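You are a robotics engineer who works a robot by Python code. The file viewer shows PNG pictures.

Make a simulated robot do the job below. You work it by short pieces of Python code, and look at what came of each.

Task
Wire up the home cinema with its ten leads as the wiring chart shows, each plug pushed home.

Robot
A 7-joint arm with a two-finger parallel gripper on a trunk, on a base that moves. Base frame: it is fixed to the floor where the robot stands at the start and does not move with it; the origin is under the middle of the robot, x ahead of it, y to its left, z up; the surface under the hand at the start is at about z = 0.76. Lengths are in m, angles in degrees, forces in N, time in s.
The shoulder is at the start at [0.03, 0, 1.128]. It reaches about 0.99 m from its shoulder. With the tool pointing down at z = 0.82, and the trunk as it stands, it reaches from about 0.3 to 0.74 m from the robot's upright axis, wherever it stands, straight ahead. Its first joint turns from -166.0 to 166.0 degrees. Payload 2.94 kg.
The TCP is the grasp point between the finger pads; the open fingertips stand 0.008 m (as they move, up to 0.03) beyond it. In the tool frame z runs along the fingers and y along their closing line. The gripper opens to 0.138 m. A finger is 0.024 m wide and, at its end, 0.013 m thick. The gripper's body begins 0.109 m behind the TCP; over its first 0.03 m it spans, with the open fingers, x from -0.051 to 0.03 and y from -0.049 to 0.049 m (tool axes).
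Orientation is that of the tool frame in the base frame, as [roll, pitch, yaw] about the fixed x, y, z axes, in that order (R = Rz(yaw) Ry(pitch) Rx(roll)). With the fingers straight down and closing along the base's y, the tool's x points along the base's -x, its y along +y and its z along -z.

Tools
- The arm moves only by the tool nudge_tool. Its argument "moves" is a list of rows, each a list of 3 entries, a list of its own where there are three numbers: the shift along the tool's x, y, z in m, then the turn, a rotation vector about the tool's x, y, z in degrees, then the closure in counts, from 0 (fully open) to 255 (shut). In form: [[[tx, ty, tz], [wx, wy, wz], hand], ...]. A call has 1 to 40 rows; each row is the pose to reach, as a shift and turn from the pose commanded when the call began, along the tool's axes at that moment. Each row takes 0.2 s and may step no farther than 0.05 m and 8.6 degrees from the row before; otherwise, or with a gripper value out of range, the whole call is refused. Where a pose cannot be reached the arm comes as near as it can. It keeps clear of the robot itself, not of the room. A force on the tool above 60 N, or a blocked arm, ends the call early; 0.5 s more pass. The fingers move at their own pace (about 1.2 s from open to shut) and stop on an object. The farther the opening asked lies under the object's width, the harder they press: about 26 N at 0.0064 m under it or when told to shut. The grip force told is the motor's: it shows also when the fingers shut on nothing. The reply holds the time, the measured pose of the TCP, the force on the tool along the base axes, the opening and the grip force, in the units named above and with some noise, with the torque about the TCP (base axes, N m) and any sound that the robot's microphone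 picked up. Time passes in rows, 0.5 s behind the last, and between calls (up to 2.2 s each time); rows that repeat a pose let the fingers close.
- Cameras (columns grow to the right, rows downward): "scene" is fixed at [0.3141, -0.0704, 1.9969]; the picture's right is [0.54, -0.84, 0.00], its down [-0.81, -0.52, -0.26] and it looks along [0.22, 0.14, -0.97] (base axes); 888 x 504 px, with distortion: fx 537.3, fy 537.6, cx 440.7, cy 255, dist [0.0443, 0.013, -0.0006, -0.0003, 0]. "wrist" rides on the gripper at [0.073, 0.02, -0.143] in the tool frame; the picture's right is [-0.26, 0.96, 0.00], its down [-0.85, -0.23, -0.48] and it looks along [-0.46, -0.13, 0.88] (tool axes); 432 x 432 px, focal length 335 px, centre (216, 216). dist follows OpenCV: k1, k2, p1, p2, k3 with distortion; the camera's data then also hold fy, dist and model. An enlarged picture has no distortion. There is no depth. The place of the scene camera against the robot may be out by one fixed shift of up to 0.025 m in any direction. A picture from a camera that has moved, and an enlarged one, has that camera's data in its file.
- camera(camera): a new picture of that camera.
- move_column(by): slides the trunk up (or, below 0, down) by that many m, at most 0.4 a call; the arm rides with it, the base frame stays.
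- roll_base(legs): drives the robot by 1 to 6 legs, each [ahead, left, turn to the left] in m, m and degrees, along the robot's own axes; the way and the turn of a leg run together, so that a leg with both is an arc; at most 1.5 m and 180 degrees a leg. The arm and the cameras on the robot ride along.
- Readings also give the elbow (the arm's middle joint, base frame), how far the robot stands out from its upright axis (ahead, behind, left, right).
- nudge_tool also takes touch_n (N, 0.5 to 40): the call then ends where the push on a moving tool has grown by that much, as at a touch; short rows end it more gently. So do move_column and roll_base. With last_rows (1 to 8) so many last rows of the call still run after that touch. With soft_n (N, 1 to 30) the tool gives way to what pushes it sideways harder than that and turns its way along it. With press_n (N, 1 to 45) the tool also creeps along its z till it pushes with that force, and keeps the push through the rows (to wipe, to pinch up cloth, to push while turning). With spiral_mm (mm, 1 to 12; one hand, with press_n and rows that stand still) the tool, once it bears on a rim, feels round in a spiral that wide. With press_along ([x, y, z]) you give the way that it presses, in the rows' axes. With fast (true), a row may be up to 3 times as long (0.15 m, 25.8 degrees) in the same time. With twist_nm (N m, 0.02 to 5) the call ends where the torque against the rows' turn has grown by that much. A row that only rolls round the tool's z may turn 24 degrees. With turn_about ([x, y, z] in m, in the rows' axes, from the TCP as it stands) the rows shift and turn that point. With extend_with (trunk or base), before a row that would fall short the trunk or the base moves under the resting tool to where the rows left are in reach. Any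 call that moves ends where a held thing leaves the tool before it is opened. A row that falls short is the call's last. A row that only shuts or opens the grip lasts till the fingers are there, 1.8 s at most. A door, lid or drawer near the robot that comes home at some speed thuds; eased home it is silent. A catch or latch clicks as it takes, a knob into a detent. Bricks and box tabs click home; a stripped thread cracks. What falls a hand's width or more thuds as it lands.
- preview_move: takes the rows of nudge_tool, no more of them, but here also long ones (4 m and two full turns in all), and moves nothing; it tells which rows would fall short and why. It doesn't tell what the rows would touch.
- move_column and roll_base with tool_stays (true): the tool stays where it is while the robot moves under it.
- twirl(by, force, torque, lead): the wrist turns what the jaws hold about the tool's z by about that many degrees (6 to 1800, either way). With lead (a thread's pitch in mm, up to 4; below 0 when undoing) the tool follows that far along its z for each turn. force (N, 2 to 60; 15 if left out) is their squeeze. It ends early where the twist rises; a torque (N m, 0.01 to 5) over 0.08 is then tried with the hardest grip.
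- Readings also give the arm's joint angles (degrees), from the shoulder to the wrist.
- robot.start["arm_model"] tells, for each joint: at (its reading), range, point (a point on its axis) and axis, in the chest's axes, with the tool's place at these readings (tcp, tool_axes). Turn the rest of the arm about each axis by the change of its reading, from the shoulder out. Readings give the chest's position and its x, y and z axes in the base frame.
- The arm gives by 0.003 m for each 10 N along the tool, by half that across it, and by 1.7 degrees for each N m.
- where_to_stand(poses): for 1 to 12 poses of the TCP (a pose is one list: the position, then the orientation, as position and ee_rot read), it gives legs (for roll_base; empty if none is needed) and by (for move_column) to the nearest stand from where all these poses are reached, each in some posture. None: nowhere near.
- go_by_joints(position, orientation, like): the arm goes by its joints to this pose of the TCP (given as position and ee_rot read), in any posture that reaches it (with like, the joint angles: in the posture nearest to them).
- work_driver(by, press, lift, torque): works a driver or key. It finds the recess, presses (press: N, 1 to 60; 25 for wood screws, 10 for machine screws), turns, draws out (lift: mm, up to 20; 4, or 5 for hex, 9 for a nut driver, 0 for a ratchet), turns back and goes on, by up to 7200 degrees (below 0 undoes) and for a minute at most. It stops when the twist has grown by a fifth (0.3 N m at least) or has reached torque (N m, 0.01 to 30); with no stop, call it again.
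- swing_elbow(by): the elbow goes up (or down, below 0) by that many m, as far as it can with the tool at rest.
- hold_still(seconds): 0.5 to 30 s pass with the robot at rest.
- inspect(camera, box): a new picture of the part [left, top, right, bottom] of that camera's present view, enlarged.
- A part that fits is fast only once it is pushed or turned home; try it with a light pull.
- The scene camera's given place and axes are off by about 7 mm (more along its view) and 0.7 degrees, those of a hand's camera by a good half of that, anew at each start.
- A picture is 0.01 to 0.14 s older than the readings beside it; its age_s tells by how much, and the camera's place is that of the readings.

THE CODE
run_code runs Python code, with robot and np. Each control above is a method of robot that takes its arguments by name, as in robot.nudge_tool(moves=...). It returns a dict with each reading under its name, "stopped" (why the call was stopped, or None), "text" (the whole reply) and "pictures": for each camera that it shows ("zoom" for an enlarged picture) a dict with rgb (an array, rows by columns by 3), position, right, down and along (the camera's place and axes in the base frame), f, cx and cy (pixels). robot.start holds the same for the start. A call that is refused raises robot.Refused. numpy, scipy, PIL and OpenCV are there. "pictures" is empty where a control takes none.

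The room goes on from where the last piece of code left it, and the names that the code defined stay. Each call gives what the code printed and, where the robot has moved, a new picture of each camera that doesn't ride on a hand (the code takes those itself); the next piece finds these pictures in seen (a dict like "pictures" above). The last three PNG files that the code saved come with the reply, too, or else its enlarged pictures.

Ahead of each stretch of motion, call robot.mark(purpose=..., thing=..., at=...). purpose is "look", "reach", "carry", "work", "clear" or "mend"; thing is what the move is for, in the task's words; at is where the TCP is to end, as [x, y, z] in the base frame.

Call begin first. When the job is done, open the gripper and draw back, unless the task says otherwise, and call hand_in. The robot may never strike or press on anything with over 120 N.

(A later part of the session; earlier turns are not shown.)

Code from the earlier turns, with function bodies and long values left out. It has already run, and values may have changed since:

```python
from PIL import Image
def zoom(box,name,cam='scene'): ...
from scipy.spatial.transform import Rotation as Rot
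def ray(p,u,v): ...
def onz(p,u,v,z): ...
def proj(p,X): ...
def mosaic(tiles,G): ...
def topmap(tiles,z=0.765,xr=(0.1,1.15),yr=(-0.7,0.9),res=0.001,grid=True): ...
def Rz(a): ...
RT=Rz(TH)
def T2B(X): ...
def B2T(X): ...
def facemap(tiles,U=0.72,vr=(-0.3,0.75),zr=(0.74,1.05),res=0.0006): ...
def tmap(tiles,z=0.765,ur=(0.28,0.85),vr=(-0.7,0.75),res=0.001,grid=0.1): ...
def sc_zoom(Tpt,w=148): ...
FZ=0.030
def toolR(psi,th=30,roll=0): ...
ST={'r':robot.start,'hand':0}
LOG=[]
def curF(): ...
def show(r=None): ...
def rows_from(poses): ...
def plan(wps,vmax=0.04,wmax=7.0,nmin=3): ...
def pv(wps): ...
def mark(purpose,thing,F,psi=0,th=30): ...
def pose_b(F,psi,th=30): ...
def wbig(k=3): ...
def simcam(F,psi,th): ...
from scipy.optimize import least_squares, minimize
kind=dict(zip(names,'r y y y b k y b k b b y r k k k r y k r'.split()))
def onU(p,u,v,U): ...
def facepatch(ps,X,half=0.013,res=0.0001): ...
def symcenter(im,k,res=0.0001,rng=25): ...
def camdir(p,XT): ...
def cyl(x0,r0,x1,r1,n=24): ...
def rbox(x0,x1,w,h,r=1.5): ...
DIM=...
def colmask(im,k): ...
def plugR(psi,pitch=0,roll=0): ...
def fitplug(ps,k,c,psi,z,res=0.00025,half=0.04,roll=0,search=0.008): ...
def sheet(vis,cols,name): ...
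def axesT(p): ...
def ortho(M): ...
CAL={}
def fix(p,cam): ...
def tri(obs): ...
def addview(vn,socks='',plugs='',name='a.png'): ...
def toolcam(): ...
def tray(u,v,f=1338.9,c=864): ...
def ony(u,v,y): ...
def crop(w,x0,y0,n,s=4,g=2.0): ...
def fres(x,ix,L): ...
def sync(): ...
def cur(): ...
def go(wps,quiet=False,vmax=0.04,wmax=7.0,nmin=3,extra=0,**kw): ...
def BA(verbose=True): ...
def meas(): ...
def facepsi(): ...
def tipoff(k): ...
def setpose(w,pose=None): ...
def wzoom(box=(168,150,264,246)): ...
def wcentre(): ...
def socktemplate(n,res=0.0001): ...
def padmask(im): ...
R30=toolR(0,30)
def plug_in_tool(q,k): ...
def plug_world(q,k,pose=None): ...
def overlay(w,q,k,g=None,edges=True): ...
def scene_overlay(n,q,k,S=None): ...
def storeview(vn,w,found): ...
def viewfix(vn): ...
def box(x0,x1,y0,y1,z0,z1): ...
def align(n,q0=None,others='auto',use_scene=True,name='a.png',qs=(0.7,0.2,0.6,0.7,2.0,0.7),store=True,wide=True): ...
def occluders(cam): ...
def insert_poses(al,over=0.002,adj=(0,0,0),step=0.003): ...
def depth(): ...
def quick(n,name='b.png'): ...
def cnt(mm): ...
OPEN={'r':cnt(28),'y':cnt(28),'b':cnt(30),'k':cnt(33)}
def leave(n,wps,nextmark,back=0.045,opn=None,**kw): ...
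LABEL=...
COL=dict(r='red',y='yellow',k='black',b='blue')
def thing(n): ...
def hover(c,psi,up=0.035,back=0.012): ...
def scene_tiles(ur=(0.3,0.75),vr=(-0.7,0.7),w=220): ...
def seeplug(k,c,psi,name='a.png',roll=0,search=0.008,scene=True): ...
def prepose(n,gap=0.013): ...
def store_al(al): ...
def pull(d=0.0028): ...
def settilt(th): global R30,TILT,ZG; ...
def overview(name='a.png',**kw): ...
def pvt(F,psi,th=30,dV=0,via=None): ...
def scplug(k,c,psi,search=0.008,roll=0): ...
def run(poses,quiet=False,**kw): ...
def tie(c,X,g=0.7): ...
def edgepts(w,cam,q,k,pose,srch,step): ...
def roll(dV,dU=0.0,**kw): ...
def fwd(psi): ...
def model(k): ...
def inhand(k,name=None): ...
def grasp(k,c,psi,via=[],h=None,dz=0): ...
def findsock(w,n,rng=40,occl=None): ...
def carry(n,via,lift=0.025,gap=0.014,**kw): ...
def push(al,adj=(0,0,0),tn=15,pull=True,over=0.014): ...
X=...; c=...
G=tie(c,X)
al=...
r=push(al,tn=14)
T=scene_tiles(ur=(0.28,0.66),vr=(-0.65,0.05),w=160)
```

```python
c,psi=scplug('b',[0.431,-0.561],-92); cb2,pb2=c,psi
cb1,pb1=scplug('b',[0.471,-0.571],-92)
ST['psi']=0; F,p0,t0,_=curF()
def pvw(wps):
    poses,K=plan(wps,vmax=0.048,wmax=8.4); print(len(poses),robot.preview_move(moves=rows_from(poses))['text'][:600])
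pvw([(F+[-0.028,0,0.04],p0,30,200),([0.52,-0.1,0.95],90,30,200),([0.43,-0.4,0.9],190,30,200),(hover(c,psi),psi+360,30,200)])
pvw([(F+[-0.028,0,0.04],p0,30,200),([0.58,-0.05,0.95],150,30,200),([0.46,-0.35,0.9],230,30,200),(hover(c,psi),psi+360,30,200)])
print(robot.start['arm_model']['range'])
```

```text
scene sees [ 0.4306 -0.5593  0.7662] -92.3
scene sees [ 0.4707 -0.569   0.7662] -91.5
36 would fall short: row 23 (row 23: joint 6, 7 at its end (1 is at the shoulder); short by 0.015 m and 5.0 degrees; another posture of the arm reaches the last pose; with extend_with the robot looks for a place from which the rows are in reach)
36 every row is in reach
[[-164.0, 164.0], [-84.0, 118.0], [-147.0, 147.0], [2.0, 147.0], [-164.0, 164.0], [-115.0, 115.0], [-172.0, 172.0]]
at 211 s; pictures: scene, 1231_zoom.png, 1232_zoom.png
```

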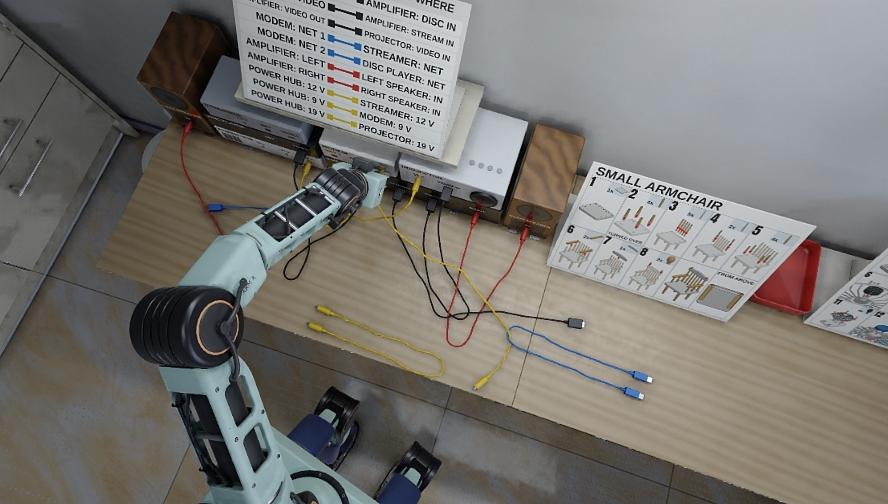

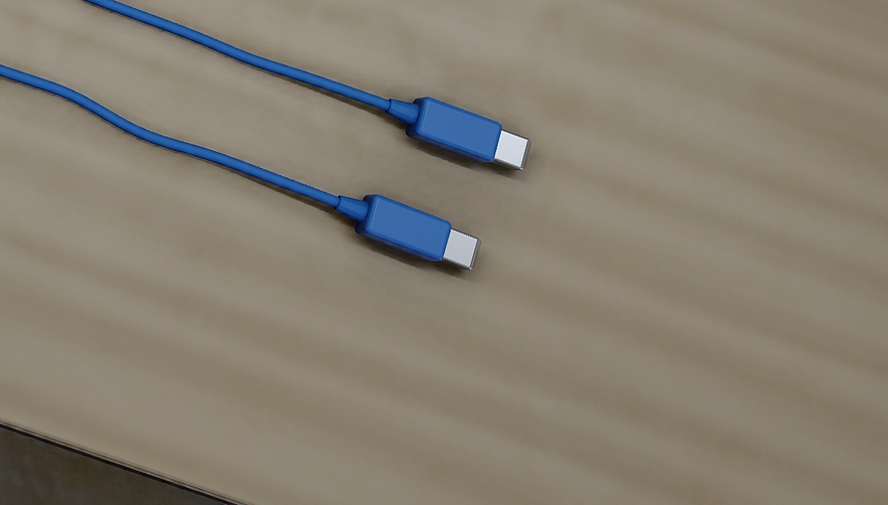

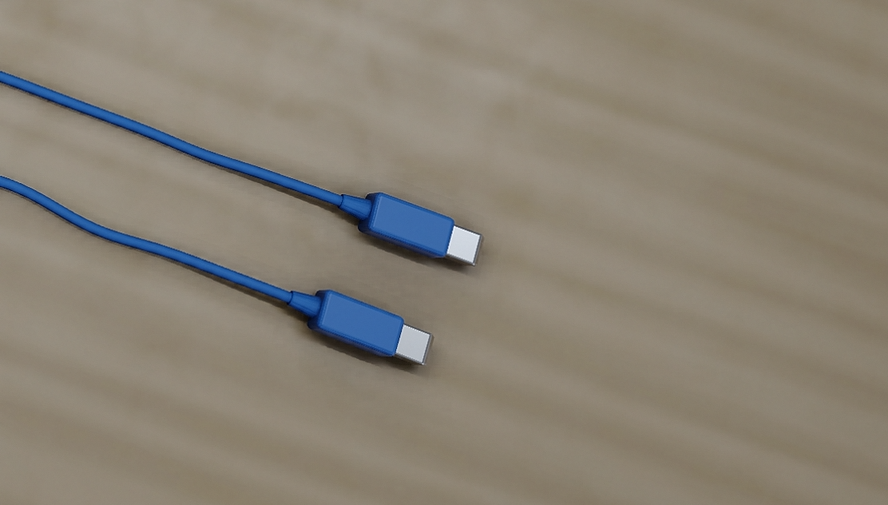

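```python
AM=robot.start['arm_model']; JAT=np.array(AM['at']); JR=np.array(AM['range'])
def FK(j,allp=False):
    R=np.eye(3); t=np.zeros(3); pts=[]
    for i in range(7):
        p=np.array(AM['point'][i]); a=np.array(AM['axis'][i]); a=a/np.linalg.norm(a); pts.append(R@p+t)
        Ri=Rot.from_rotvec(a*np.radians(j[i]-JAT[i])).as_matrix(); t=R@(p-Ri@p)+t; R=R@Ri
    C=np.array(ST['r']['chest position']); A=np.array(ST['r']['chest axes']).T
    p=B2T(C+A@(R@np.array(AM['tcp'])+t)); Rt=RT.T@A@R@ortho(np.array(AM['tool_axes']).T)
    return (p,Rt,[B2T(C+A@q) for q in pts]) if allp else (p,Rt)
j=np.array(ST['r']['joint angles']); p,R=FK(j); print(p-cur()[0],Rot.from_matrix(R.T@cur()[1]).as_rotvec(degrees=True))
def IK(F,R,j0,w=0.002):
    pt=np.asarray(F)-R[:,2]*FZ
    def res(j):
        p,Rj=FK(j); return np.r_[(p-pt)*1e3,Rot.from_matrix(Rj.T@R).as_rotvec(degrees=True)*3,(j-j0)*w]
    s=least_squares(res,np.clip(j0,JR[:,0]+1,JR[:,1]-1),bounds=(JR[:,0],JR[:,1])); return s.x,np.linalg.norm(s.fun[:6])
def desc(j):
    p,R,pts=FK(j,True); F=p+R[:,2]*FZ; f=R@R30.T@np.array([1,0,0.]); 
    return 'F %s heading %.0f pitch %.0f wrist %s elbow %s'%(np.round(F,2),np.degrees(np.arctan2(f[1],f[0])),np.degrees(np.arcsin(f[2])),np.round(pts[5],2),np.round(pts[3],2))
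H=hover(cb2,pb2,0.05)
jf,e=IK(H,toolR(pb2),np.array([5,70,-50,70,-130,-40,-135.])); print(np.round(jf),e,desc(jf))
jg,e=IK(cb2,toolR(pb2),jf); print(np.round(jg),e)
# the carry, clockwise, in the flipped wrist posture
jj=jg
for F,psi in[([0.43,-0.55,0.82],262),([0.40,-0.45,0.86],225),([0.39,-0.33,0.88],180),([0.41,-0.2,0.9],135),([0.45,-0.05,0.92],90),([0.52,0.1,0.93],45),([0.6,0.2,0.91],10),(prepose('NET1'),0)]:
    jj,e=IK(F,toolR(psi),jj); print(psi,np.round(jj),round(e,1))
j1,e=IK([0.56,0.05,0.95],toolR(10),j); print('start',np.round(j1))
for t in np.linspace(0,1,9): print(desc(j1*(1-t)+jf*t))
```

```text
[0.00155081 0.00026518 0.00017563] [ 0.05910138  0.00860877 -0.05611711]
[  -2.   65.  -49.   87. -139.  -26. -155.] 9.818253736464017e-05 F [ 0.43 -0.55  0.82] heading -92 pitch -0 wrist [ 0.44 -0.4   1.08] elbow [ 0.35 -0.11  1.26]
[   1.   70.  -46.   83. -138.  -24. -154.] 8.439549214456613e-06
262 [  -4.   68.  -53.   83. -140.  -32. -147.] 0.0
225 [ -16.   72.  -67.   82. -143.  -59. -104.] 0.0
180 [ -17.   74.  -70.   76. -139.  -88.  -63.] 0.0
135 [ -23.   70.  -71.   85. -125. -102.  -25.] 0.0
90 [ -43.   62.  -76.  110. -106.  -98.   15.] 0.0
45 [-77.  58. -83. 125. -83. -75.  69.] 0.0
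10 [-92.  70. -81. 110. -83. -54. 131.] 0.0
0 [-85.  79. -80.  92. -88. -52. 155.] 0.0
start [-39.  18. -21. 124.  46.  12. -48.]
F [0.56 0.05 0.95] heading 10 pitch -0 wrist [0.41 0.02 1.21] elbow [0.16 0.04 1.46]
F [ 0.6  -0.06  0.94] heading 30 pitch -8 wrist [ 0.44 -0.02  1.2 ] elbow [0.2  0.03 1.45]
F [ 0.63 -0.16  0.94] heading 47 pitch -27 wrist [ 0.46 -0.07  1.18] elbow [0.23 0.03 1.43]
F [ 0.65 -0.25  0.94] heading 66 pitch -53 wrist [ 0.48 -0.13  1.16] elbow [0.26 0.01 1.41]
F [ 0.65 -0.32  0.93] heading 122 pitch -75 wrist [ 0.48 -0.18  1.15] elbow [ 0.29 -0.    1.38]
F [ 0.64 -0.37  0.91] heading -153 pitch -60 wrist [ 0.48 -0.24  1.13] elbow [ 0.31 -0.03  1.35]
F [ 0.6  -0.43  0.87] heading -130 pitch -34 wrist [ 0.47 -0.3   1.11] elbow [ 0.33 -0.05  1.33]
F [ 0.53 -0.49  0.84] heading -112 pitch -12 wrist [ 0.46 -0.35  1.1 ] elbow [ 0.34 -0.08  1.29]
F [ 0.43 -0.55  0.82] heading -92 pitch -0 wrist [ 0.44 -0.4   1.08] elbow [ 0.35 -0.11  1.26]
at 211 s; pictures: none, as the robot has not moved
```

```python
out=[(F+[-0.028,0,0.04],0),([0.58,0.0,0.95],75),([0.58,-0.05,0.95],150),([0.46,-0.35,0.9],230),(hover(cb2,pb2),268),(cb2,268)]
back=[([0.43,-0.55,0.82],262),([0.40,-0.45,0.86],225),([0.39,-0.33,0.88],180),([0.41,-0.2,0.9],135),([0.45,-0.05,0.92],90),([0.52,0.1,0.93],45),([0.6,0.2,0.91],10),(prepose('NET1'),0),(CAL['S']['NET1']-[0.005,0,0],0)]
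print(robot.preview_move(moves=rows_from([(np.array(a,float),toolR(b),200) for a,b in out+back]))['text'])
j1,e=IK([0.52,0.05,0.96],toolR(0),j); jf,e=IK(hover(cb2,pb2,0.06,0.02),toolR(pb2),np.array([-5,68,-55,85,-135,-30,-150.])); print(np.round(j1),np.round(jf))
for t in np.linspace(0,1,9):
    jj=j1*(1-t)+jf*t; p,R=FK(jj); print(desc(jj),'camera',np.round(p+R@[0.09,0.02,-0.143],2))
```

```text
every row is in reach
[-67.  15. -46. 131.  35.  10. -23.] [  -5.   65.  -52.   88. -136.  -28. -157.]
F [0.52 0.05 0.96] heading 0 pitch -0 wrist [0.37 0.05 1.22] elbow [0.12 0.07 1.47] camera [0.36 0.07 1.06]
F [ 0.57 -0.05  0.97] heading 23 pitch -4 wrist [0.4  0.01 1.22] elbow [0.16 0.08 1.46] camera [ 0.4  -0.05  1.07]
F [ 0.62 -0.14  0.99] heading 41 pitch -24 wrist [ 0.43 -0.03  1.21] elbow [0.2  0.08 1.44] camera [ 0.46 -0.15  1.1 ]
F [ 0.64 -0.21  0.99] heading 58 pitch -51 wrist [ 0.46 -0.09  1.2 ] elbow [0.23 0.07 1.42] camera [ 0.52 -0.22  1.15]
F [ 0.66 -0.28  0.98] heading 110 pitch -78 wrist [ 0.47 -0.14  1.18] elbow [0.27 0.05 1.39] camera [ 0.58 -0.26  1.16]
F [ 0.65 -0.34  0.95] heading -148 pitch -62 wrist [ 0.48 -0.2   1.16] elbow [0.3  0.03 1.36] camera [ 0.62 -0.28  1.14]
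F [ 0.61 -0.41  0.91] heading -129 pitch -33 wrist [ 0.48 -0.27  1.14] elbow [ 0.33 -0.01  1.33] camera [ 0.61 -0.3   1.07]
F [ 0.53 -0.47  0.86] heading -112 pitch -10 wrist [ 0.46 -0.33  1.12] elbow [ 0.35 -0.05  1.3 ] camera [ 0.56 -0.33  0.99]
F [ 0.43 -0.54  0.83] heading -92 pitch -0 wrist [ 0.44 -0.39  1.09] elbow [ 0.35 -0.1   1.26] camera [ 0.46 -0.38  0.93]
at 211 s; pictures: scene
```

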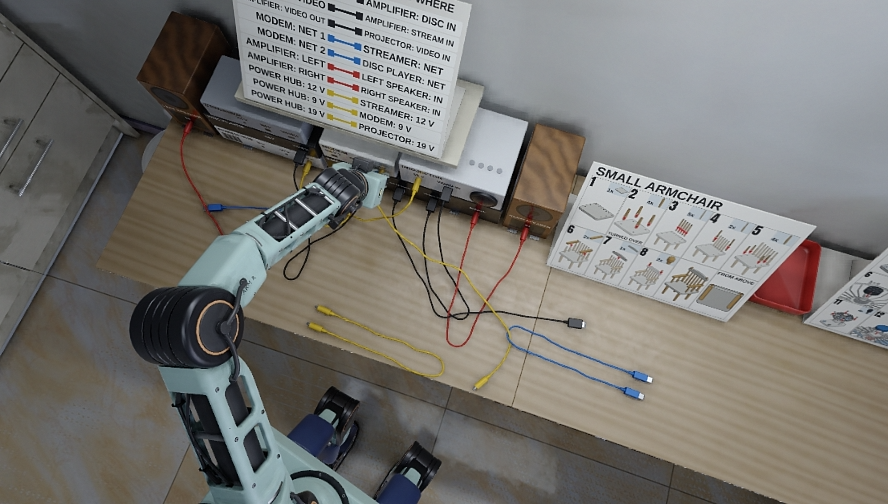

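```python
leave('M9',[([0.50,0.04,0.965],0,30,OPEN['b'])],('reach',thing('NET1'),cb2,pb2))
j1=np.array(ST['r']['joint angles']); H=hover(cb2,pb2,0.055,0.018)
jf,e=IK(H,toolR(pb2),np.array([-5,68,-55,85,-135,-30,-150.])); path=np.array([FK(j1*(1-t)+jf*t)[0]+FK(j1*(1-t)+jf*t)[1][:,2]*FZ for t in np.linspace(0,1,21)])
print(np.round(jf),'max U',path[:,0].max(),'min z',path[:,2].min())
if path[:,0].max()<0.665 and path[:,2].min()>0.81:
    pb=pose_b(H,pb2); r=robot.go_by_joints(position=pb[:3],orientation=pb[3:],like=[float(x) for x in jf]); ST['r']=r; LOG.append(r['text']); ST['pose']=ST['meas']=meas(); ST['var']=0.0006**2; ST['psi']=pb2+360; show()
    X,psi2=seeplug('b',cb2,pb2,scene=False)
```

```text
released: open 0.0275 f [-0.5  0.4  0.6]
9 rows; measured - target mm [ 0.2 -0.2  0.6] elbow [0.1  0.06 1.48]
F [0.5001 0.0399 0.9655] psi 0.07 th 30.10 roll -0.09 | fT [ 0.1 -0.4  0.3] tq [-0.01 -0.05  0.  ] open 0.0303 grip 0.1 | j [-71.1, 11.8, -50.5, 134.6, 30.1, 9.1, -19.8] stop: None
    joints allow a turn about the tool's z of: [230.0, -250.0]
[  -4.   65.  -51.   88. -135.  -28. -157.] max U 0.6484897895638426 min z 0.821200000820612
F [ 0.4315 -0.5406  0.8217] psi -92.17 th 29.70 roll -0.02 | fT [ 0.  -0.3  0. ] tq [0.   0.01 0.  ] open 0.0303 grip 0.0 | j [-4.1, 65.4, -51.2, 87.8, -134.9, -27.9, -157.3] stop: None
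wrist [ 0.4296 -0.5616  0.7662] -93.0
at 219 s; pictures: scene, a.png
```

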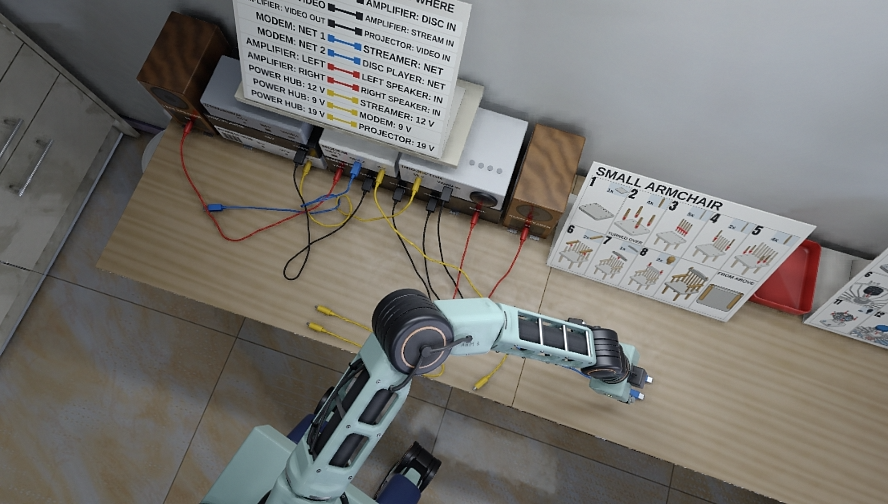

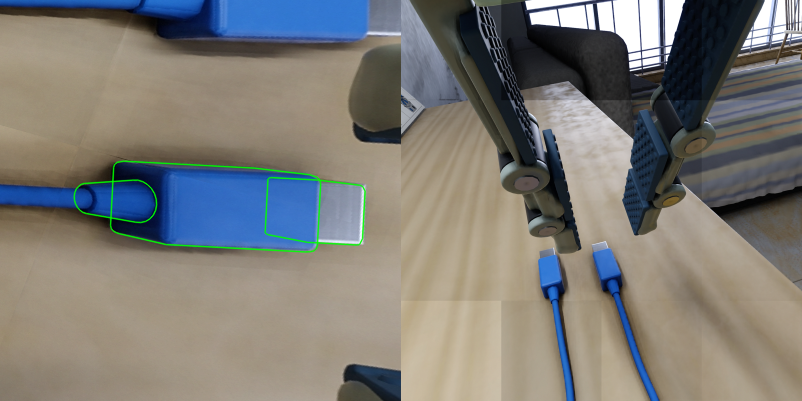

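```python
G=tie(cb2,X)
if grasp('b',G,pb2+360-0.3):
    F=curF()[0]; wp=[(F+[0,0.003,0.03],266,30,255),([0.425,-0.53,0.845],256,30,255),([0.40,-0.44,0.91],225,30,255),([0.385,-0.32,0.945],180,30,255),([0.39,-0.19,0.95],135,30,255),([0.43,-0.05,0.95],90,30,255)]
    poses,K=plan(wp,0.035,7.5); t=robot.preview_move(moves=rows_from(poses))['text']; print(len(poses),t)
    if t.startswith('every'):
        mark('carry',thing('NET1'),prepose('NET1')); run(poses); ST['psi']=90
        Image.fromarray(sc_zoom([0.44,-0.27,0.77],w=200)['rgb']).save('a.png')
        Image.fromarray(np.clip(wbig(2)['rgb'][::-1,::-1]*1.5,0,255).astype(np.uint8)).save('c.png')
```

```text
hand corrected by [ 0.5  0.7 -0.8] grasp at [ 0.4303 -0.56    0.7662]
11 rows; measured - target mm [-1.6 -1.6  0.1] elbow [ 0.36 -0.13  1.22]
F [ 0.4294 -0.5609  0.7656] psi -92.79 th 30.06 roll 0.04 | fT [-0.1  0.3 -0.7] tq [ 0.02 -0.   -0.03] open 0.0152 grip 25.7 | j [0.4, 72.1, -48.1, 82.4, -133.0, -24.9, -156.5] stop: None
    mean force: [0.02, 0.09, 0.12]
    joints allow a turn about the tool's z of: [340.0, -30.0]
grasp ok
in hand q [-0.18 -0.12 -0.73 -0.15  0.94  0.2 ] score 44.8
27 every row is in reach
27 rows; measured - target mm [-0.3 -2.2 -0.2] elbow [0.3  0.1  1.34]
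F [ 0.4297 -0.0521  0.9498] psi 90.00 th 29.80 roll -0.01 | fT [0.4 0.2 0. ] tq [0.02 0.03 0.  ] open 0.0152 grip 26.0 | j [-43.6, 54.0, -76.5, 112.5, -112.4, -94.9, 16.1] stop: None
    joints allow a turn about the tool's z of: [160.0, -200.0]
at 227 s; pictures: scene, a.png, c.png
```

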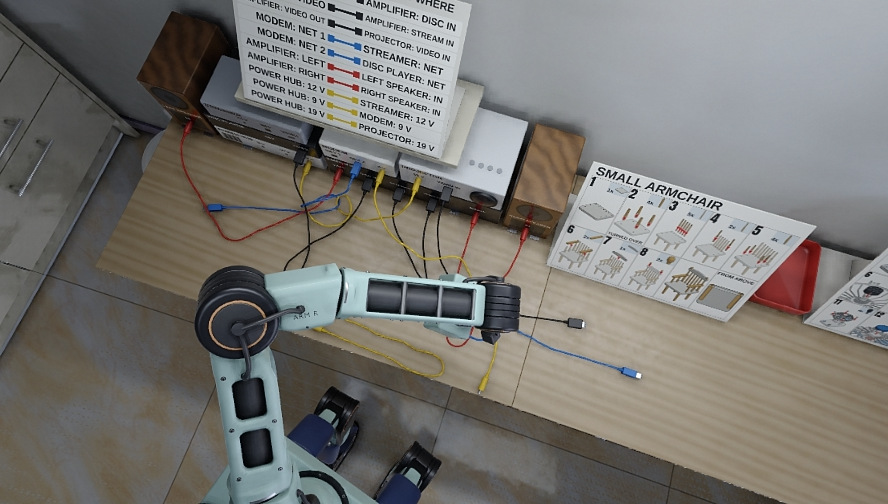

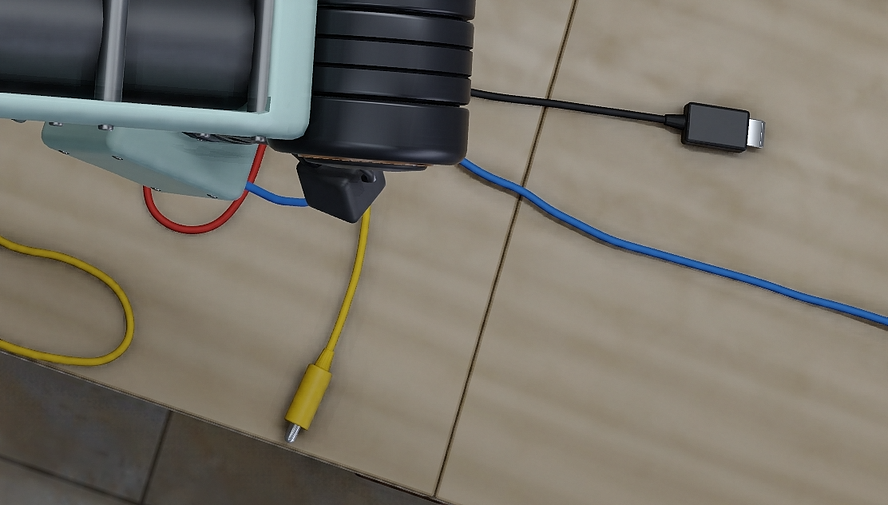

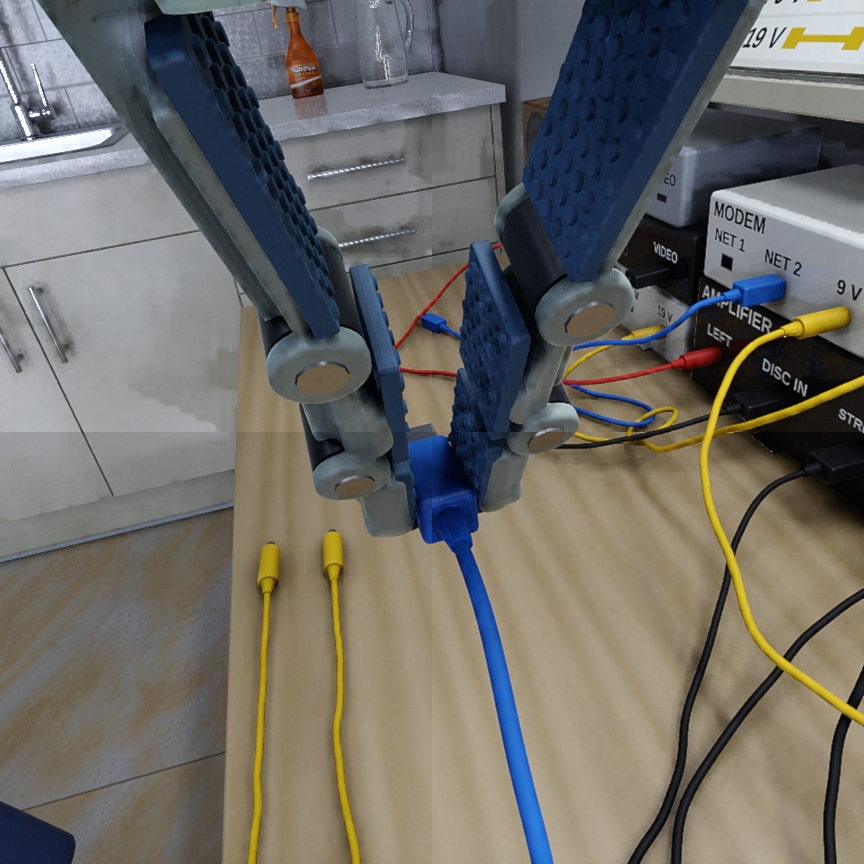

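```python
via=[([0.51,0.10,0.935],45),([0.60,0.21,0.905],10)]
poses,K=plan([(v[0],v[1],30,255) for v in via]+[(prepose('NET1',0.017),0,30,255),(CAL['S']['NET1']-[0.003,0,0],0,30,255)],0.03); t=robot.preview_move(moves=rows_from(poses))['text']; print(t)
if t.startswith('every'): al=carry('NET1',via,lift=0,gap=0.017,vmax=0.03)
```

```text
every row is in reach
17 rows; measured - target mm [ 1.6  2.2 -0.7] elbow [0.18 0.31 1.21]
F [0.6651 0.2277 0.8742] psi 0.27 th 29.96 roll -0.13 | fT [ 0.4 -0.   0.6] tq [-0.03  0.04  0.  ] open 0.0152 grip 26.4 | j [-84.8, 76.3, -76.9, 92.2, -91.2, -48.8, 155.0] stop: None
    joints allow a turn about the tool's z of: [10.0, -330.0]
NET1 [0.5 0.8] 0.95/0.59; HUB12 [0.4 1.2]; SVID [0.2 1. ]
tool shift [-0.3 -0.3 -0.6 -1.9  0.3 -0.5] q [-1.   -0.06 -0.62  0.81  1.22  0.59] edges {'wrist': 79, 'scene': 35} scene socket 0.97 [0.  0.  0.2]
socket - tip mm [16.61 -3.2   0.53]
at 232 s; pictures: scene, a.png
```

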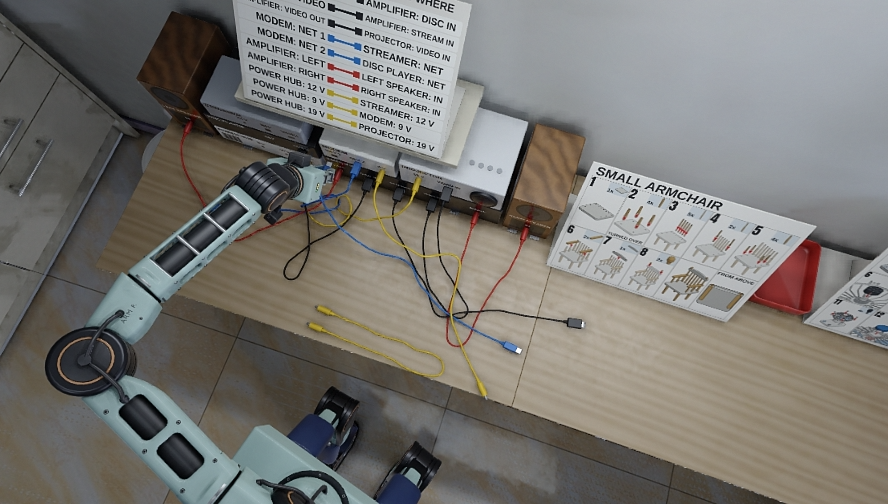

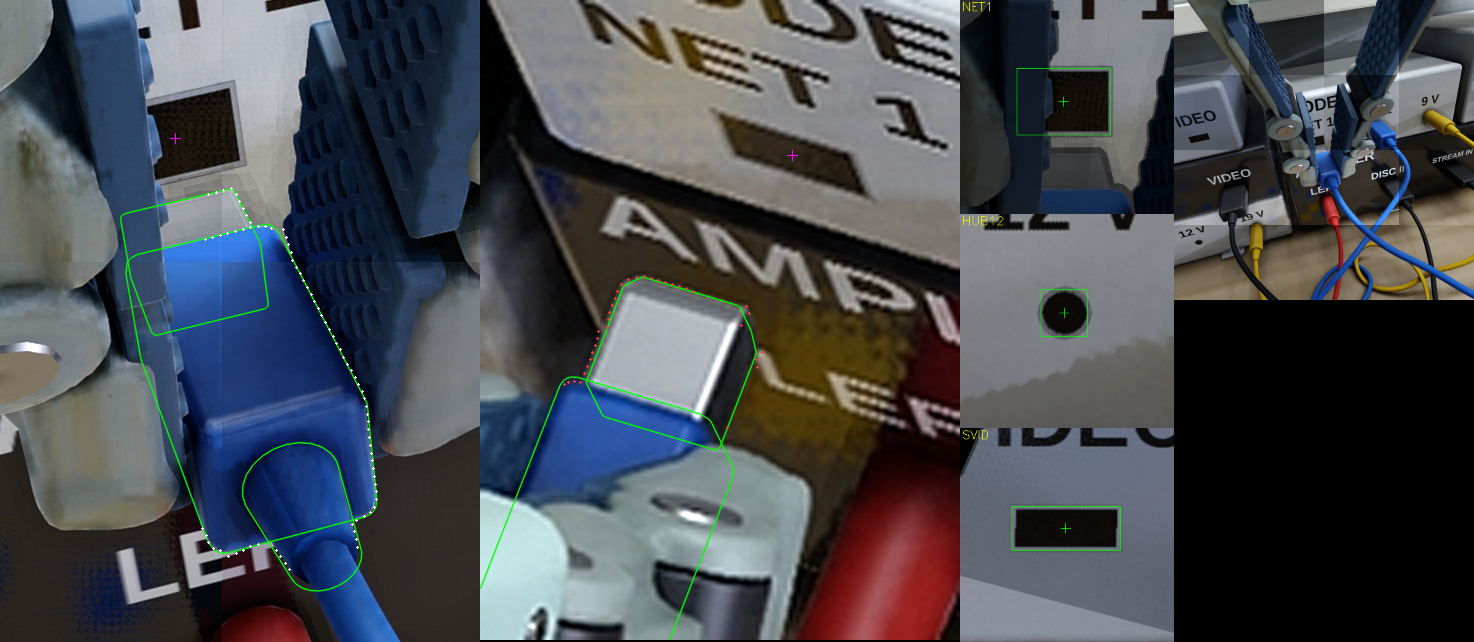

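```python
def rightmap(name='a.png'):
    T=scene_tiles(ur=(0.28,0.66),vr=(-0.48,0.2),w=160); Image.fromarray(tmap(T,z=0.766,ur=(0.28,0.66),vr=(-0.48,0.2),res=0.0005,grid=0.05)).save(name)
rightmap()
```

```text
at 232 s; pictures: a.png
```

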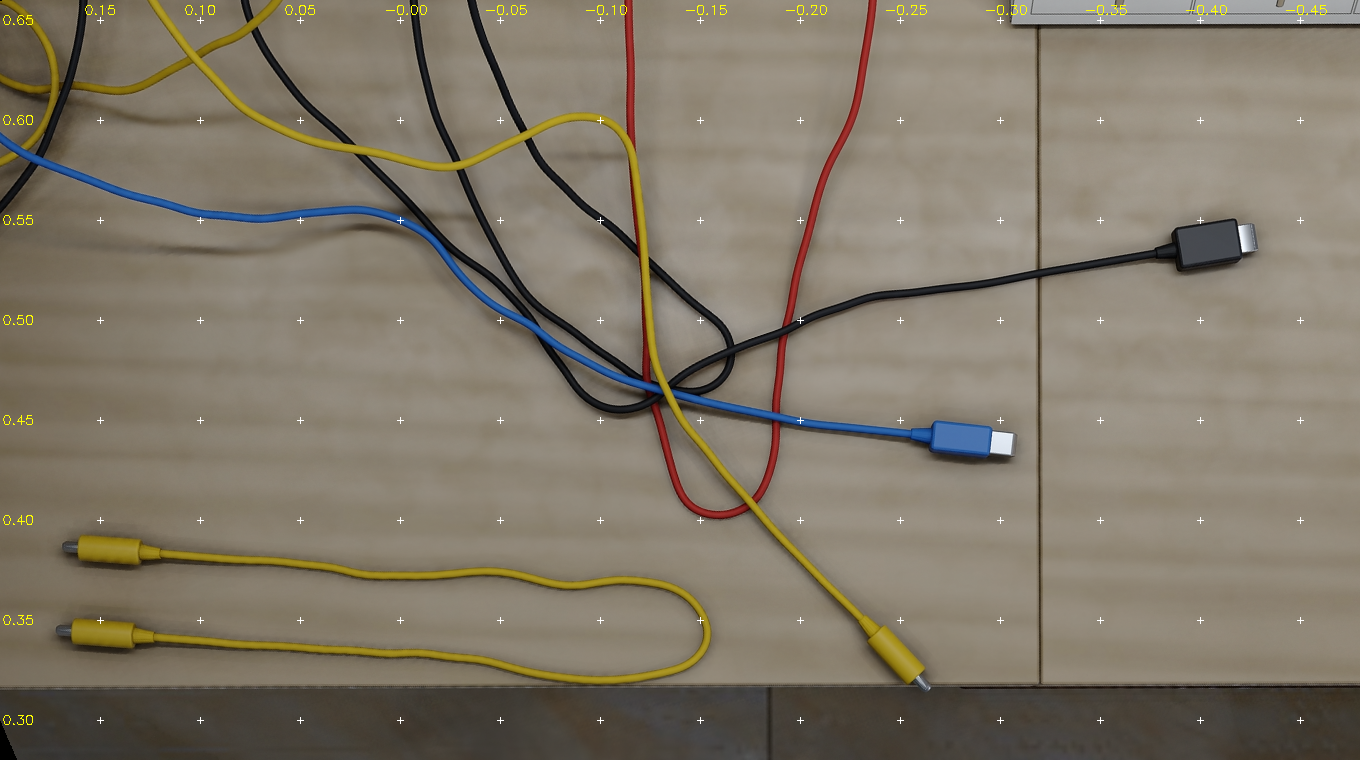

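```python
r=push(al); store_al(al)
c,psi=scplug('y',[0.335,-0.246],223,search=0.014); Image.fromarray(ST['scim']).save('a.png')
F=curF()[0]; ST['psi']=0
out=[(F+[-0.028,0,0.04],0),([0.54,0.10,0.94],50),([0.44,-0.05,0.92],120),([0.38,-0.18,0.86],190),(hover(c,psi),psi),(c,psi)]
back=[(c+[0.005,0,0.04],psi-3),([0.37,-0.15,0.89],180),([0.41,0.0,0.93],130),([0.47,0.2,0.94],80),([0.55,0.39,0.89],25),([0.63,0.43,0.81],3),(CAL['S']['HUB9']-[0.005,0,0],0)]
print(robot.preview_move(moves=rows_from([(np.array(a,float),toolR(b),200) for a,b in out+back]))['text'])
```

```text
17 rows; measured - target mm [-10.4  -0.3  -0.2] elbow [0.21 0.3  1.2 ]
F [0.6922 0.2243 0.8751] psi -0.93 th 29.05 roll -0.48 | fT [ 4.4  0.1 -1.1] tq [ 0.03 -0.11  0.07] open 0.0152 grip 25.8 | j [-79.9, 77.6, -77.1, 84.5, -94.7, -50.7, 160.3] stop: None
    joints allow a turn about the tool's z of: [10.0, -360.0]
    a touch in row 13; it went on from row 15
    heard: snap
tip - socket [array([10.8, -0.4,  0.5]), array([13. , -0.4, -0. ])] pin 12
HOME
scene sees [ 0.3327 -0.2476  0.7662] 223.3
would fall short: row 9 (row 9: joint 4 at its end (1 is at the shoulder); short by 0.077 m and 162.0 degrees; another posture of the arm reaches the last pose; with extend_with the robot looks for a place from which the rows are in reach)
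at 236 s; pictures: scene, b.png, a.png
```

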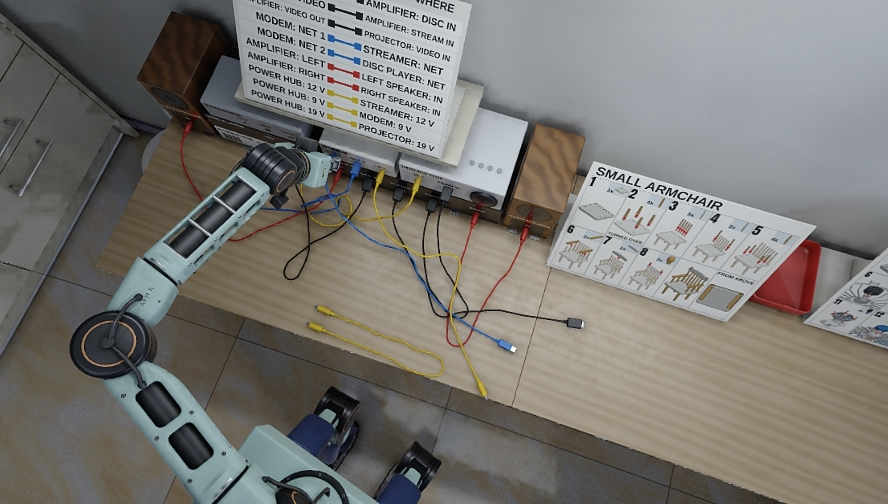

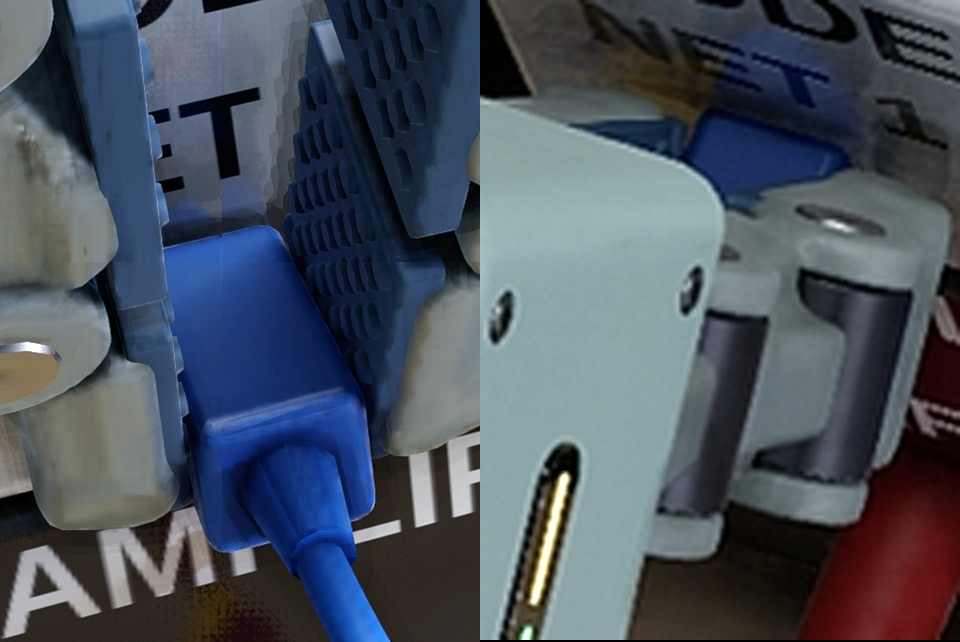

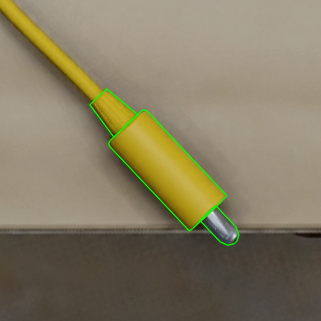

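```python
cy,py=c,psi
def chain(wps,j0):
    jj=np.array(j0,float)
    for F_,ps_ in wps:
        jj,e=IK(np.array(F_,float),toolR(ps_),jj); print(round(ps_),np.round(jj),round(e,1),np.round(FK(jj,True)[2][3],2))
out=[(F+[-0.028,0,0.04],0),([0.58,0.17,0.93],25),([0.52,0.08,0.94],60),([0.44,-0.05,0.93],110),([0.39,-0.16,0.88],170),(hover(c,psi),psi),(c,psi)]
back=[(c+[0.005,0,0.04],psi-3),([0.38,-0.2,0.88],185),([0.41,-0.1,0.93],140),([0.45,0.03,0.95],95),([0.49,0.2,0.94],55),([0.55,0.37,0.89],20),([0.63,0.43,0.81],3),(CAL['S']['HUB9']-[0.005,0,0],0)]
chain(out+back,ST['r']['joint angles'])
for n in(7,10,12,15): print(n,robot.preview_move(moves=rows_from([(np.array(a,float),toolR(b),200) for a,b in (out+back)[:n]]))['text'][:200])
```

```text
0 [-85.  73. -80.  92. -95. -51. 156.] 0.0 [0.17 0.3  1.23]
25 [-87.  63. -82. 116. -81. -61. 105.] 0.0 [0.16 0.29 1.29]
60 [-67.  55. -79. 118. -91. -81.  56.] 0.0 [0.24 0.2  1.33]
110 [ -40.   57.  -70.  102. -118.  -97.    5.] 0.0 [0.32 0.09 1.31]
170 [ -35.   63.  -62.   93. -141.  -85.  -43.] 0.0 [0.35 0.07 1.28]
223 [ -39.   59.  -51.  114. -155.  -42.  -81.] 0.0 [0.33 0.1  1.3 ]
223 [ -36.   62.  -48.  114. -152.  -38.  -82.] 0.0 [0.35 0.08 1.28]
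220 [ -37.   59.  -52.  113. -155.  -44.  -80.] 0.0 [0.33 0.09 1.3 ]
185 [ -33.   59.  -58.   95. -151.  -76.  -52.] 0.0 [0.34 0.06 1.3 ]
140 [ -34.   55.  -61.   94. -136.  -93.  -15.] 0.0 [0.33 0.06 1.32]
95 [ -51.   47.  -69.  112. -114.  -87.   25.] 0.0 [0.26 0.12 1.37]
55 [-87.  44. -74. 125. -91. -60.  72.] 0.0 [0.14 0.22 1.38]
20 [-102.   66.  -72.  101.  -93.  -43.  143.] 0.0 [0.08 0.32 1.27]
3 [-93.  86. -74.  76. -90. -45. 172.] 20.9 [0.14 0.33 1.15]
0 [-81.  88. -70.  64. -90. -40. 172.] 34.9 [0.2  0.31 1.13]
7 would fall short: row 6 (row 6: joint 4 at its end (1 is at the shoulder); short by 0.041 m and 111.0 degrees; another posture of the arm reaches the last pose; with extend_with the robot looks for a 
10 would fall short: row 6 (row 6: joint 4 at its end (1 is at the shoulder); short by 0.041 m and 111.0 degrees; another posture of the arm reaches the last pose; with extend_with the robot looks for a 
12 would fall short: row 6 (row 6: joint 4 at its end (1 is at the shoulder); short by 0.041 m and 111.0 degrees; another posture of the arm reaches the last pose; with extend_with the robot looks for a 
15 would fall short: row 6 (row 6: joint 4 at its end (1 is at the shoulder); short by 0.041 m and 111.0 degrees; another posture of the arm reaches the last pose; with extend_with the robot looks for a
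at 236 s; pictures: scene
```

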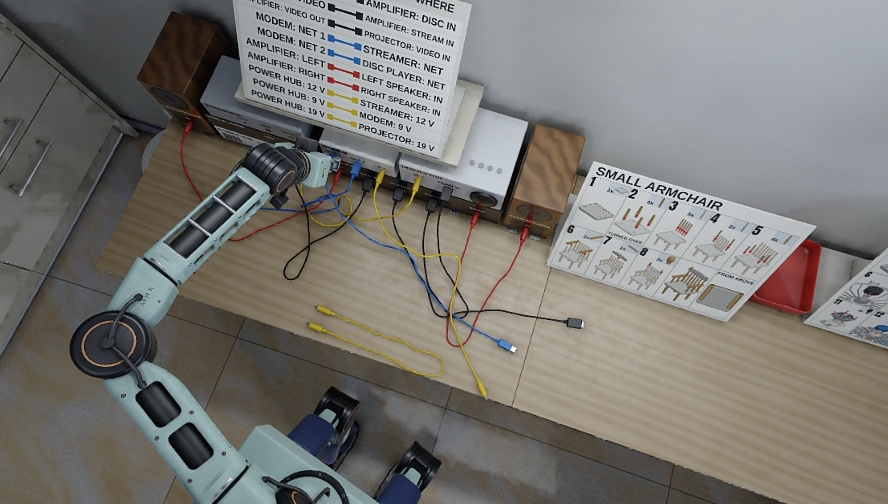

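```python
py=psi=py-360
def byjoints(H,psi,like,k,c,umax=0.665):
    j1=np.array(ST['r']['joint angles']); jf,e=IK(H,toolR(psi),np.array(like,float)); P=[FK(j1*(1-t)+jf*t) for t in np.linspace(0,1,21)]; path=np.array([p+R[:,2]*FZ for p,R in P]); cam=np.array([p+R@[0.095,0.02,-0.143] for p,R in P])
    print(np.round(jf),round(e,2),'max U',round(path[:,0].max(),3),round(cam[:,0].max(),3),'min z',round(path[:,2].min(),3)); print(np.round(path[::4],2).tolist())
    if path[:,0].max()<umax and path[:,2].min()>H[2]-0.012 and e<1:
        pb=pose_b(H,psi); r=robot.go_by_joints(position=pb[:3],orientation=pb[3:],like=[float(x) for x in jf]); ST['r']=r; LOG.append(r['text']); ST['pose']=ST['meas']=meas(); ST['var']=0.0006**2; ST['psi']=psi; show(); return True
leave('NET1',[([0.56,0.18,0.96],3,30,OPEN['y'])],('reach',thing('HUB9'),cy,py))
if byjoints(hover(cy,py,0.05,0.016),py,[-35,58,-48,114,28,40,100],'y',cy):
    X,psi2=seeplug('y',cy,py,scene=False)
```

```text
released: open 0.03 f [-0.5  0.2  0.5]
7 rows; measured - target mm [-0.6 -0.3 -1.1] elbow [0.09 0.3  1.3 ]
F [0.5595 0.1798 0.9592] psi 3.02 th 29.89 roll 0.08 | fT [-0.3  0.2 -0.2] tq [-0.03 -0.01 -0.01] open 0.0285 grip 0.0 | j [-99.3, 62.2, -86.6, 116.4, -94.8, -50.7, 140.3] stop: None
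    joints allow a turn about the tool's z of: [30.0, -360.0]
[-40.  57. -52. 114.  23.  44. 101.] 0.0 max U 0.689 0.551 min z 0.816
[[0.56, 0.18, 0.96], [0.66, 0.08, 0.99], [0.68, -0.08, 1.0], [0.6, -0.24, 0.97], [0.46, -0.3, 0.89], [0.34, -0.24, 0.82]]
at 239 s; pictures: scene
```

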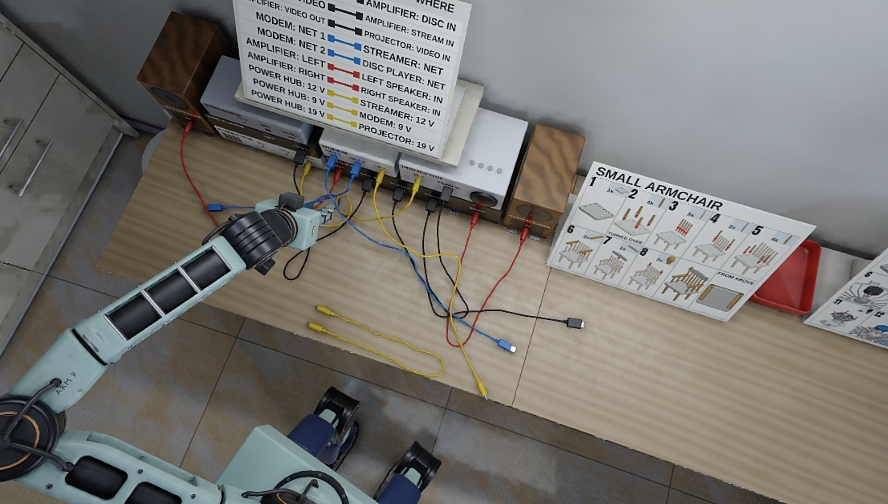

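```python
j0=np.array(ST['r']['joint angles']); H=hover(cy,py,0.05,0.016); jf,e=IK(H,toolR(py),np.array([-35,58,-48,114,28,40,100.]))
best=None
for S_,ps_,th_ in[([0.46,0.05,0.95],0,30),([0.44,0.0,0.94],0,20),([0.44,0.0,0.94],0,10),([0.46,0.0,0.92],10,15)]:
    j1,e=IK(S_,toolR(ps_,th_),j0); P=[FK(j1*(1-t)+jf*t) for t in np.linspace(0,1,21)]; path=np.array([p+R[:,2]*FZ for p,R in P]); print(S_,ps_,th_,np.round(j1),round(e,1),path[:,0].max().round(3),path[:,2].min().round(3))
ST['psi']=3
go([([0.46,0.04,0.95],0,22,OPEN['y'])])
if byjoints(H,py,[-35,58,-48,114,28,40,100],'y',cy):
    X,psi2=seeplug('y',cy,py,scene=False)
```

```text
[0.46, 0.05, 0.95] 0 30 [-102.   58.  -96.  142.  -86.  -53.  114.] 0.0 0.574 0.816
[0.44, 0.0, 0.94] 0 20 [ -90.   51.  -94.  137. -100.  -55.  114.] 0.0 0.577 0.816
[0.44, 0.0, 0.94] 0 10 [ -84.   53.  -91.  128. -112.  -63.  124.] 0.0 0.619 0.816
[0.46, 0.0, 0.92] 10 15 [ -81.   52.  -86.  130. -103.  -59.  107.] 0.0 0.605 0.816
7 rows; measured - target mm [0.3 0.6 0.9] elbow [0.11 0.27 1.35]
F [0.4603 0.0405 0.9507] psi 0.16 th 21.97 roll 0.02 | fT [ 1.  -0.1  0. ] tq [0.01 0.03 0.  ] open 0.0285 grip 0.1 | j [-95.8, 53.8, -94.2, 134.4, -99.8, -55.1, 121.5] stop: None
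    joints allow a turn about the tool's z of: [50.0, -340.0]
[-40.  57. -52. 114.  23.  44. 101.] 0.0 max U 0.602 0.492 min z 0.816
[[0.46, 0.04, 0.95], [0.57, -0.05, 0.98], [0.6, -0.18, 1.0], [0.53, -0.29, 0.98], [0.42, -0.31, 0.9], [0.34, -0.24, 0.82]]
F [ 0.3443 -0.2363  0.817 ] psi -136.72 th 30.15 roll -0.01 | fT [-0.1  0.7 -0.4] tq [ 0.   -0.02 -0.01] open 0.0285 grip 0.0 | j [-39.4, 56.5, -51.4, 113.6, 22.2, 43.4, 101.6] stop: None
wrist [ 0.3313 -0.2482  0.7662] -136.9
at 245 s; pictures: scene, a.png
```

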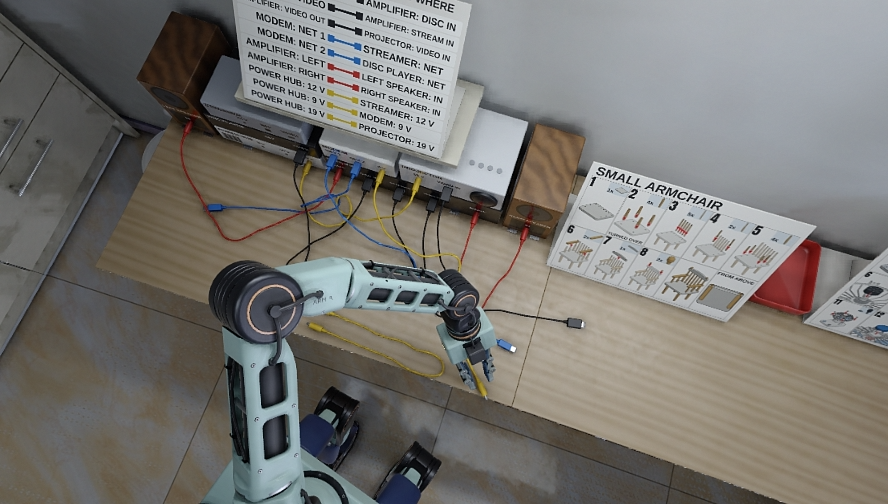

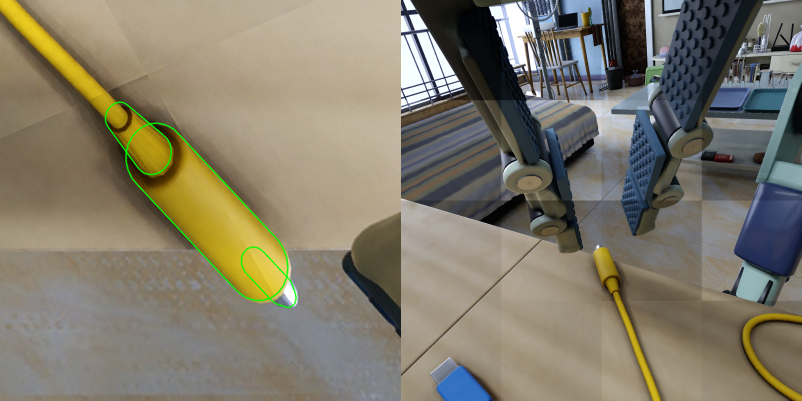

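```python
G=tie(cy,X)
if grasp('y',G,py):
    F=curF()[0]; wp=[(F+[0.004,0.004,0.04],py+2,30,255),([0.375,-0.06,0.99],-100,30,255),([0.39,0.17,1.02],-60,30,255),([0.46,0.38,0.95],-20,30,255),([0.555,0.435,0.845],0,30,255)]
    poses,K=plan(wp,0.035,7.5); t=robot.preview_move(moves=rows_from(poses))['text']; print(len(poses),t)
    if t.startswith('every'):
        mark('carry',thing('HUB9'),prepose('HUB9')); run(poses); ST['psi']=0
        Image.fromarray(sc_zoom([0.56,0.28,0.8],w=240)['rgb']).save('a.png')
        Image.fromarray(np.clip(wbig(2)['rgb'][::-1,::-1]*1.5,0,255).astype(np.uint8)).save('c.png')
```

```text
hand corrected by [ 0.6  0.1 -0.5] grasp at [ 0.3323 -0.2478  0.7662]
10 rows; measured - target mm [-1.2 -1.1 -0.4] elbow [0.34 0.08 1.28]
F [ 0.3316 -0.2485  0.7653] psi -136.70 th 29.95 roll 0.06 | fT [0.  0.4 0. ] tq [ 0.02  0.03 -0.04] open 0.0128 grip 25.8 | j [-34.6, 61.5, -46.4, 113.8, 25.6, 36.5, 100.1] stop: None
    mean force: [-0.04, 0.11, 0.42]
    joints allow a turn about the tool's z of: [100.0, -340.0]
grasp ok
in hand q [-0.83  0.01  0.52  0.43  0.23  0.01] score 40.2
29 every row is in reach
29 rows; measured - target mm [-0.3 -0.7  0.1] elbow [0.21 0.23 1.32]
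F [0.5547 0.4343 0.845 ] psi -0.12 th 30.08 roll 0.02 | fT [-0.1 -0.9  0.2] tq [0.03 0.   0.  ] open 0.0128 grip 25.9 | j [-68.4, 52.5, -5.8, 81.2, -36.5, 32.1, 80.2] stop: None
    joints allow a turn about the tool's z of: [150.0, -270.0]
at 255 s; pictures: scene, a.png, c.png
```

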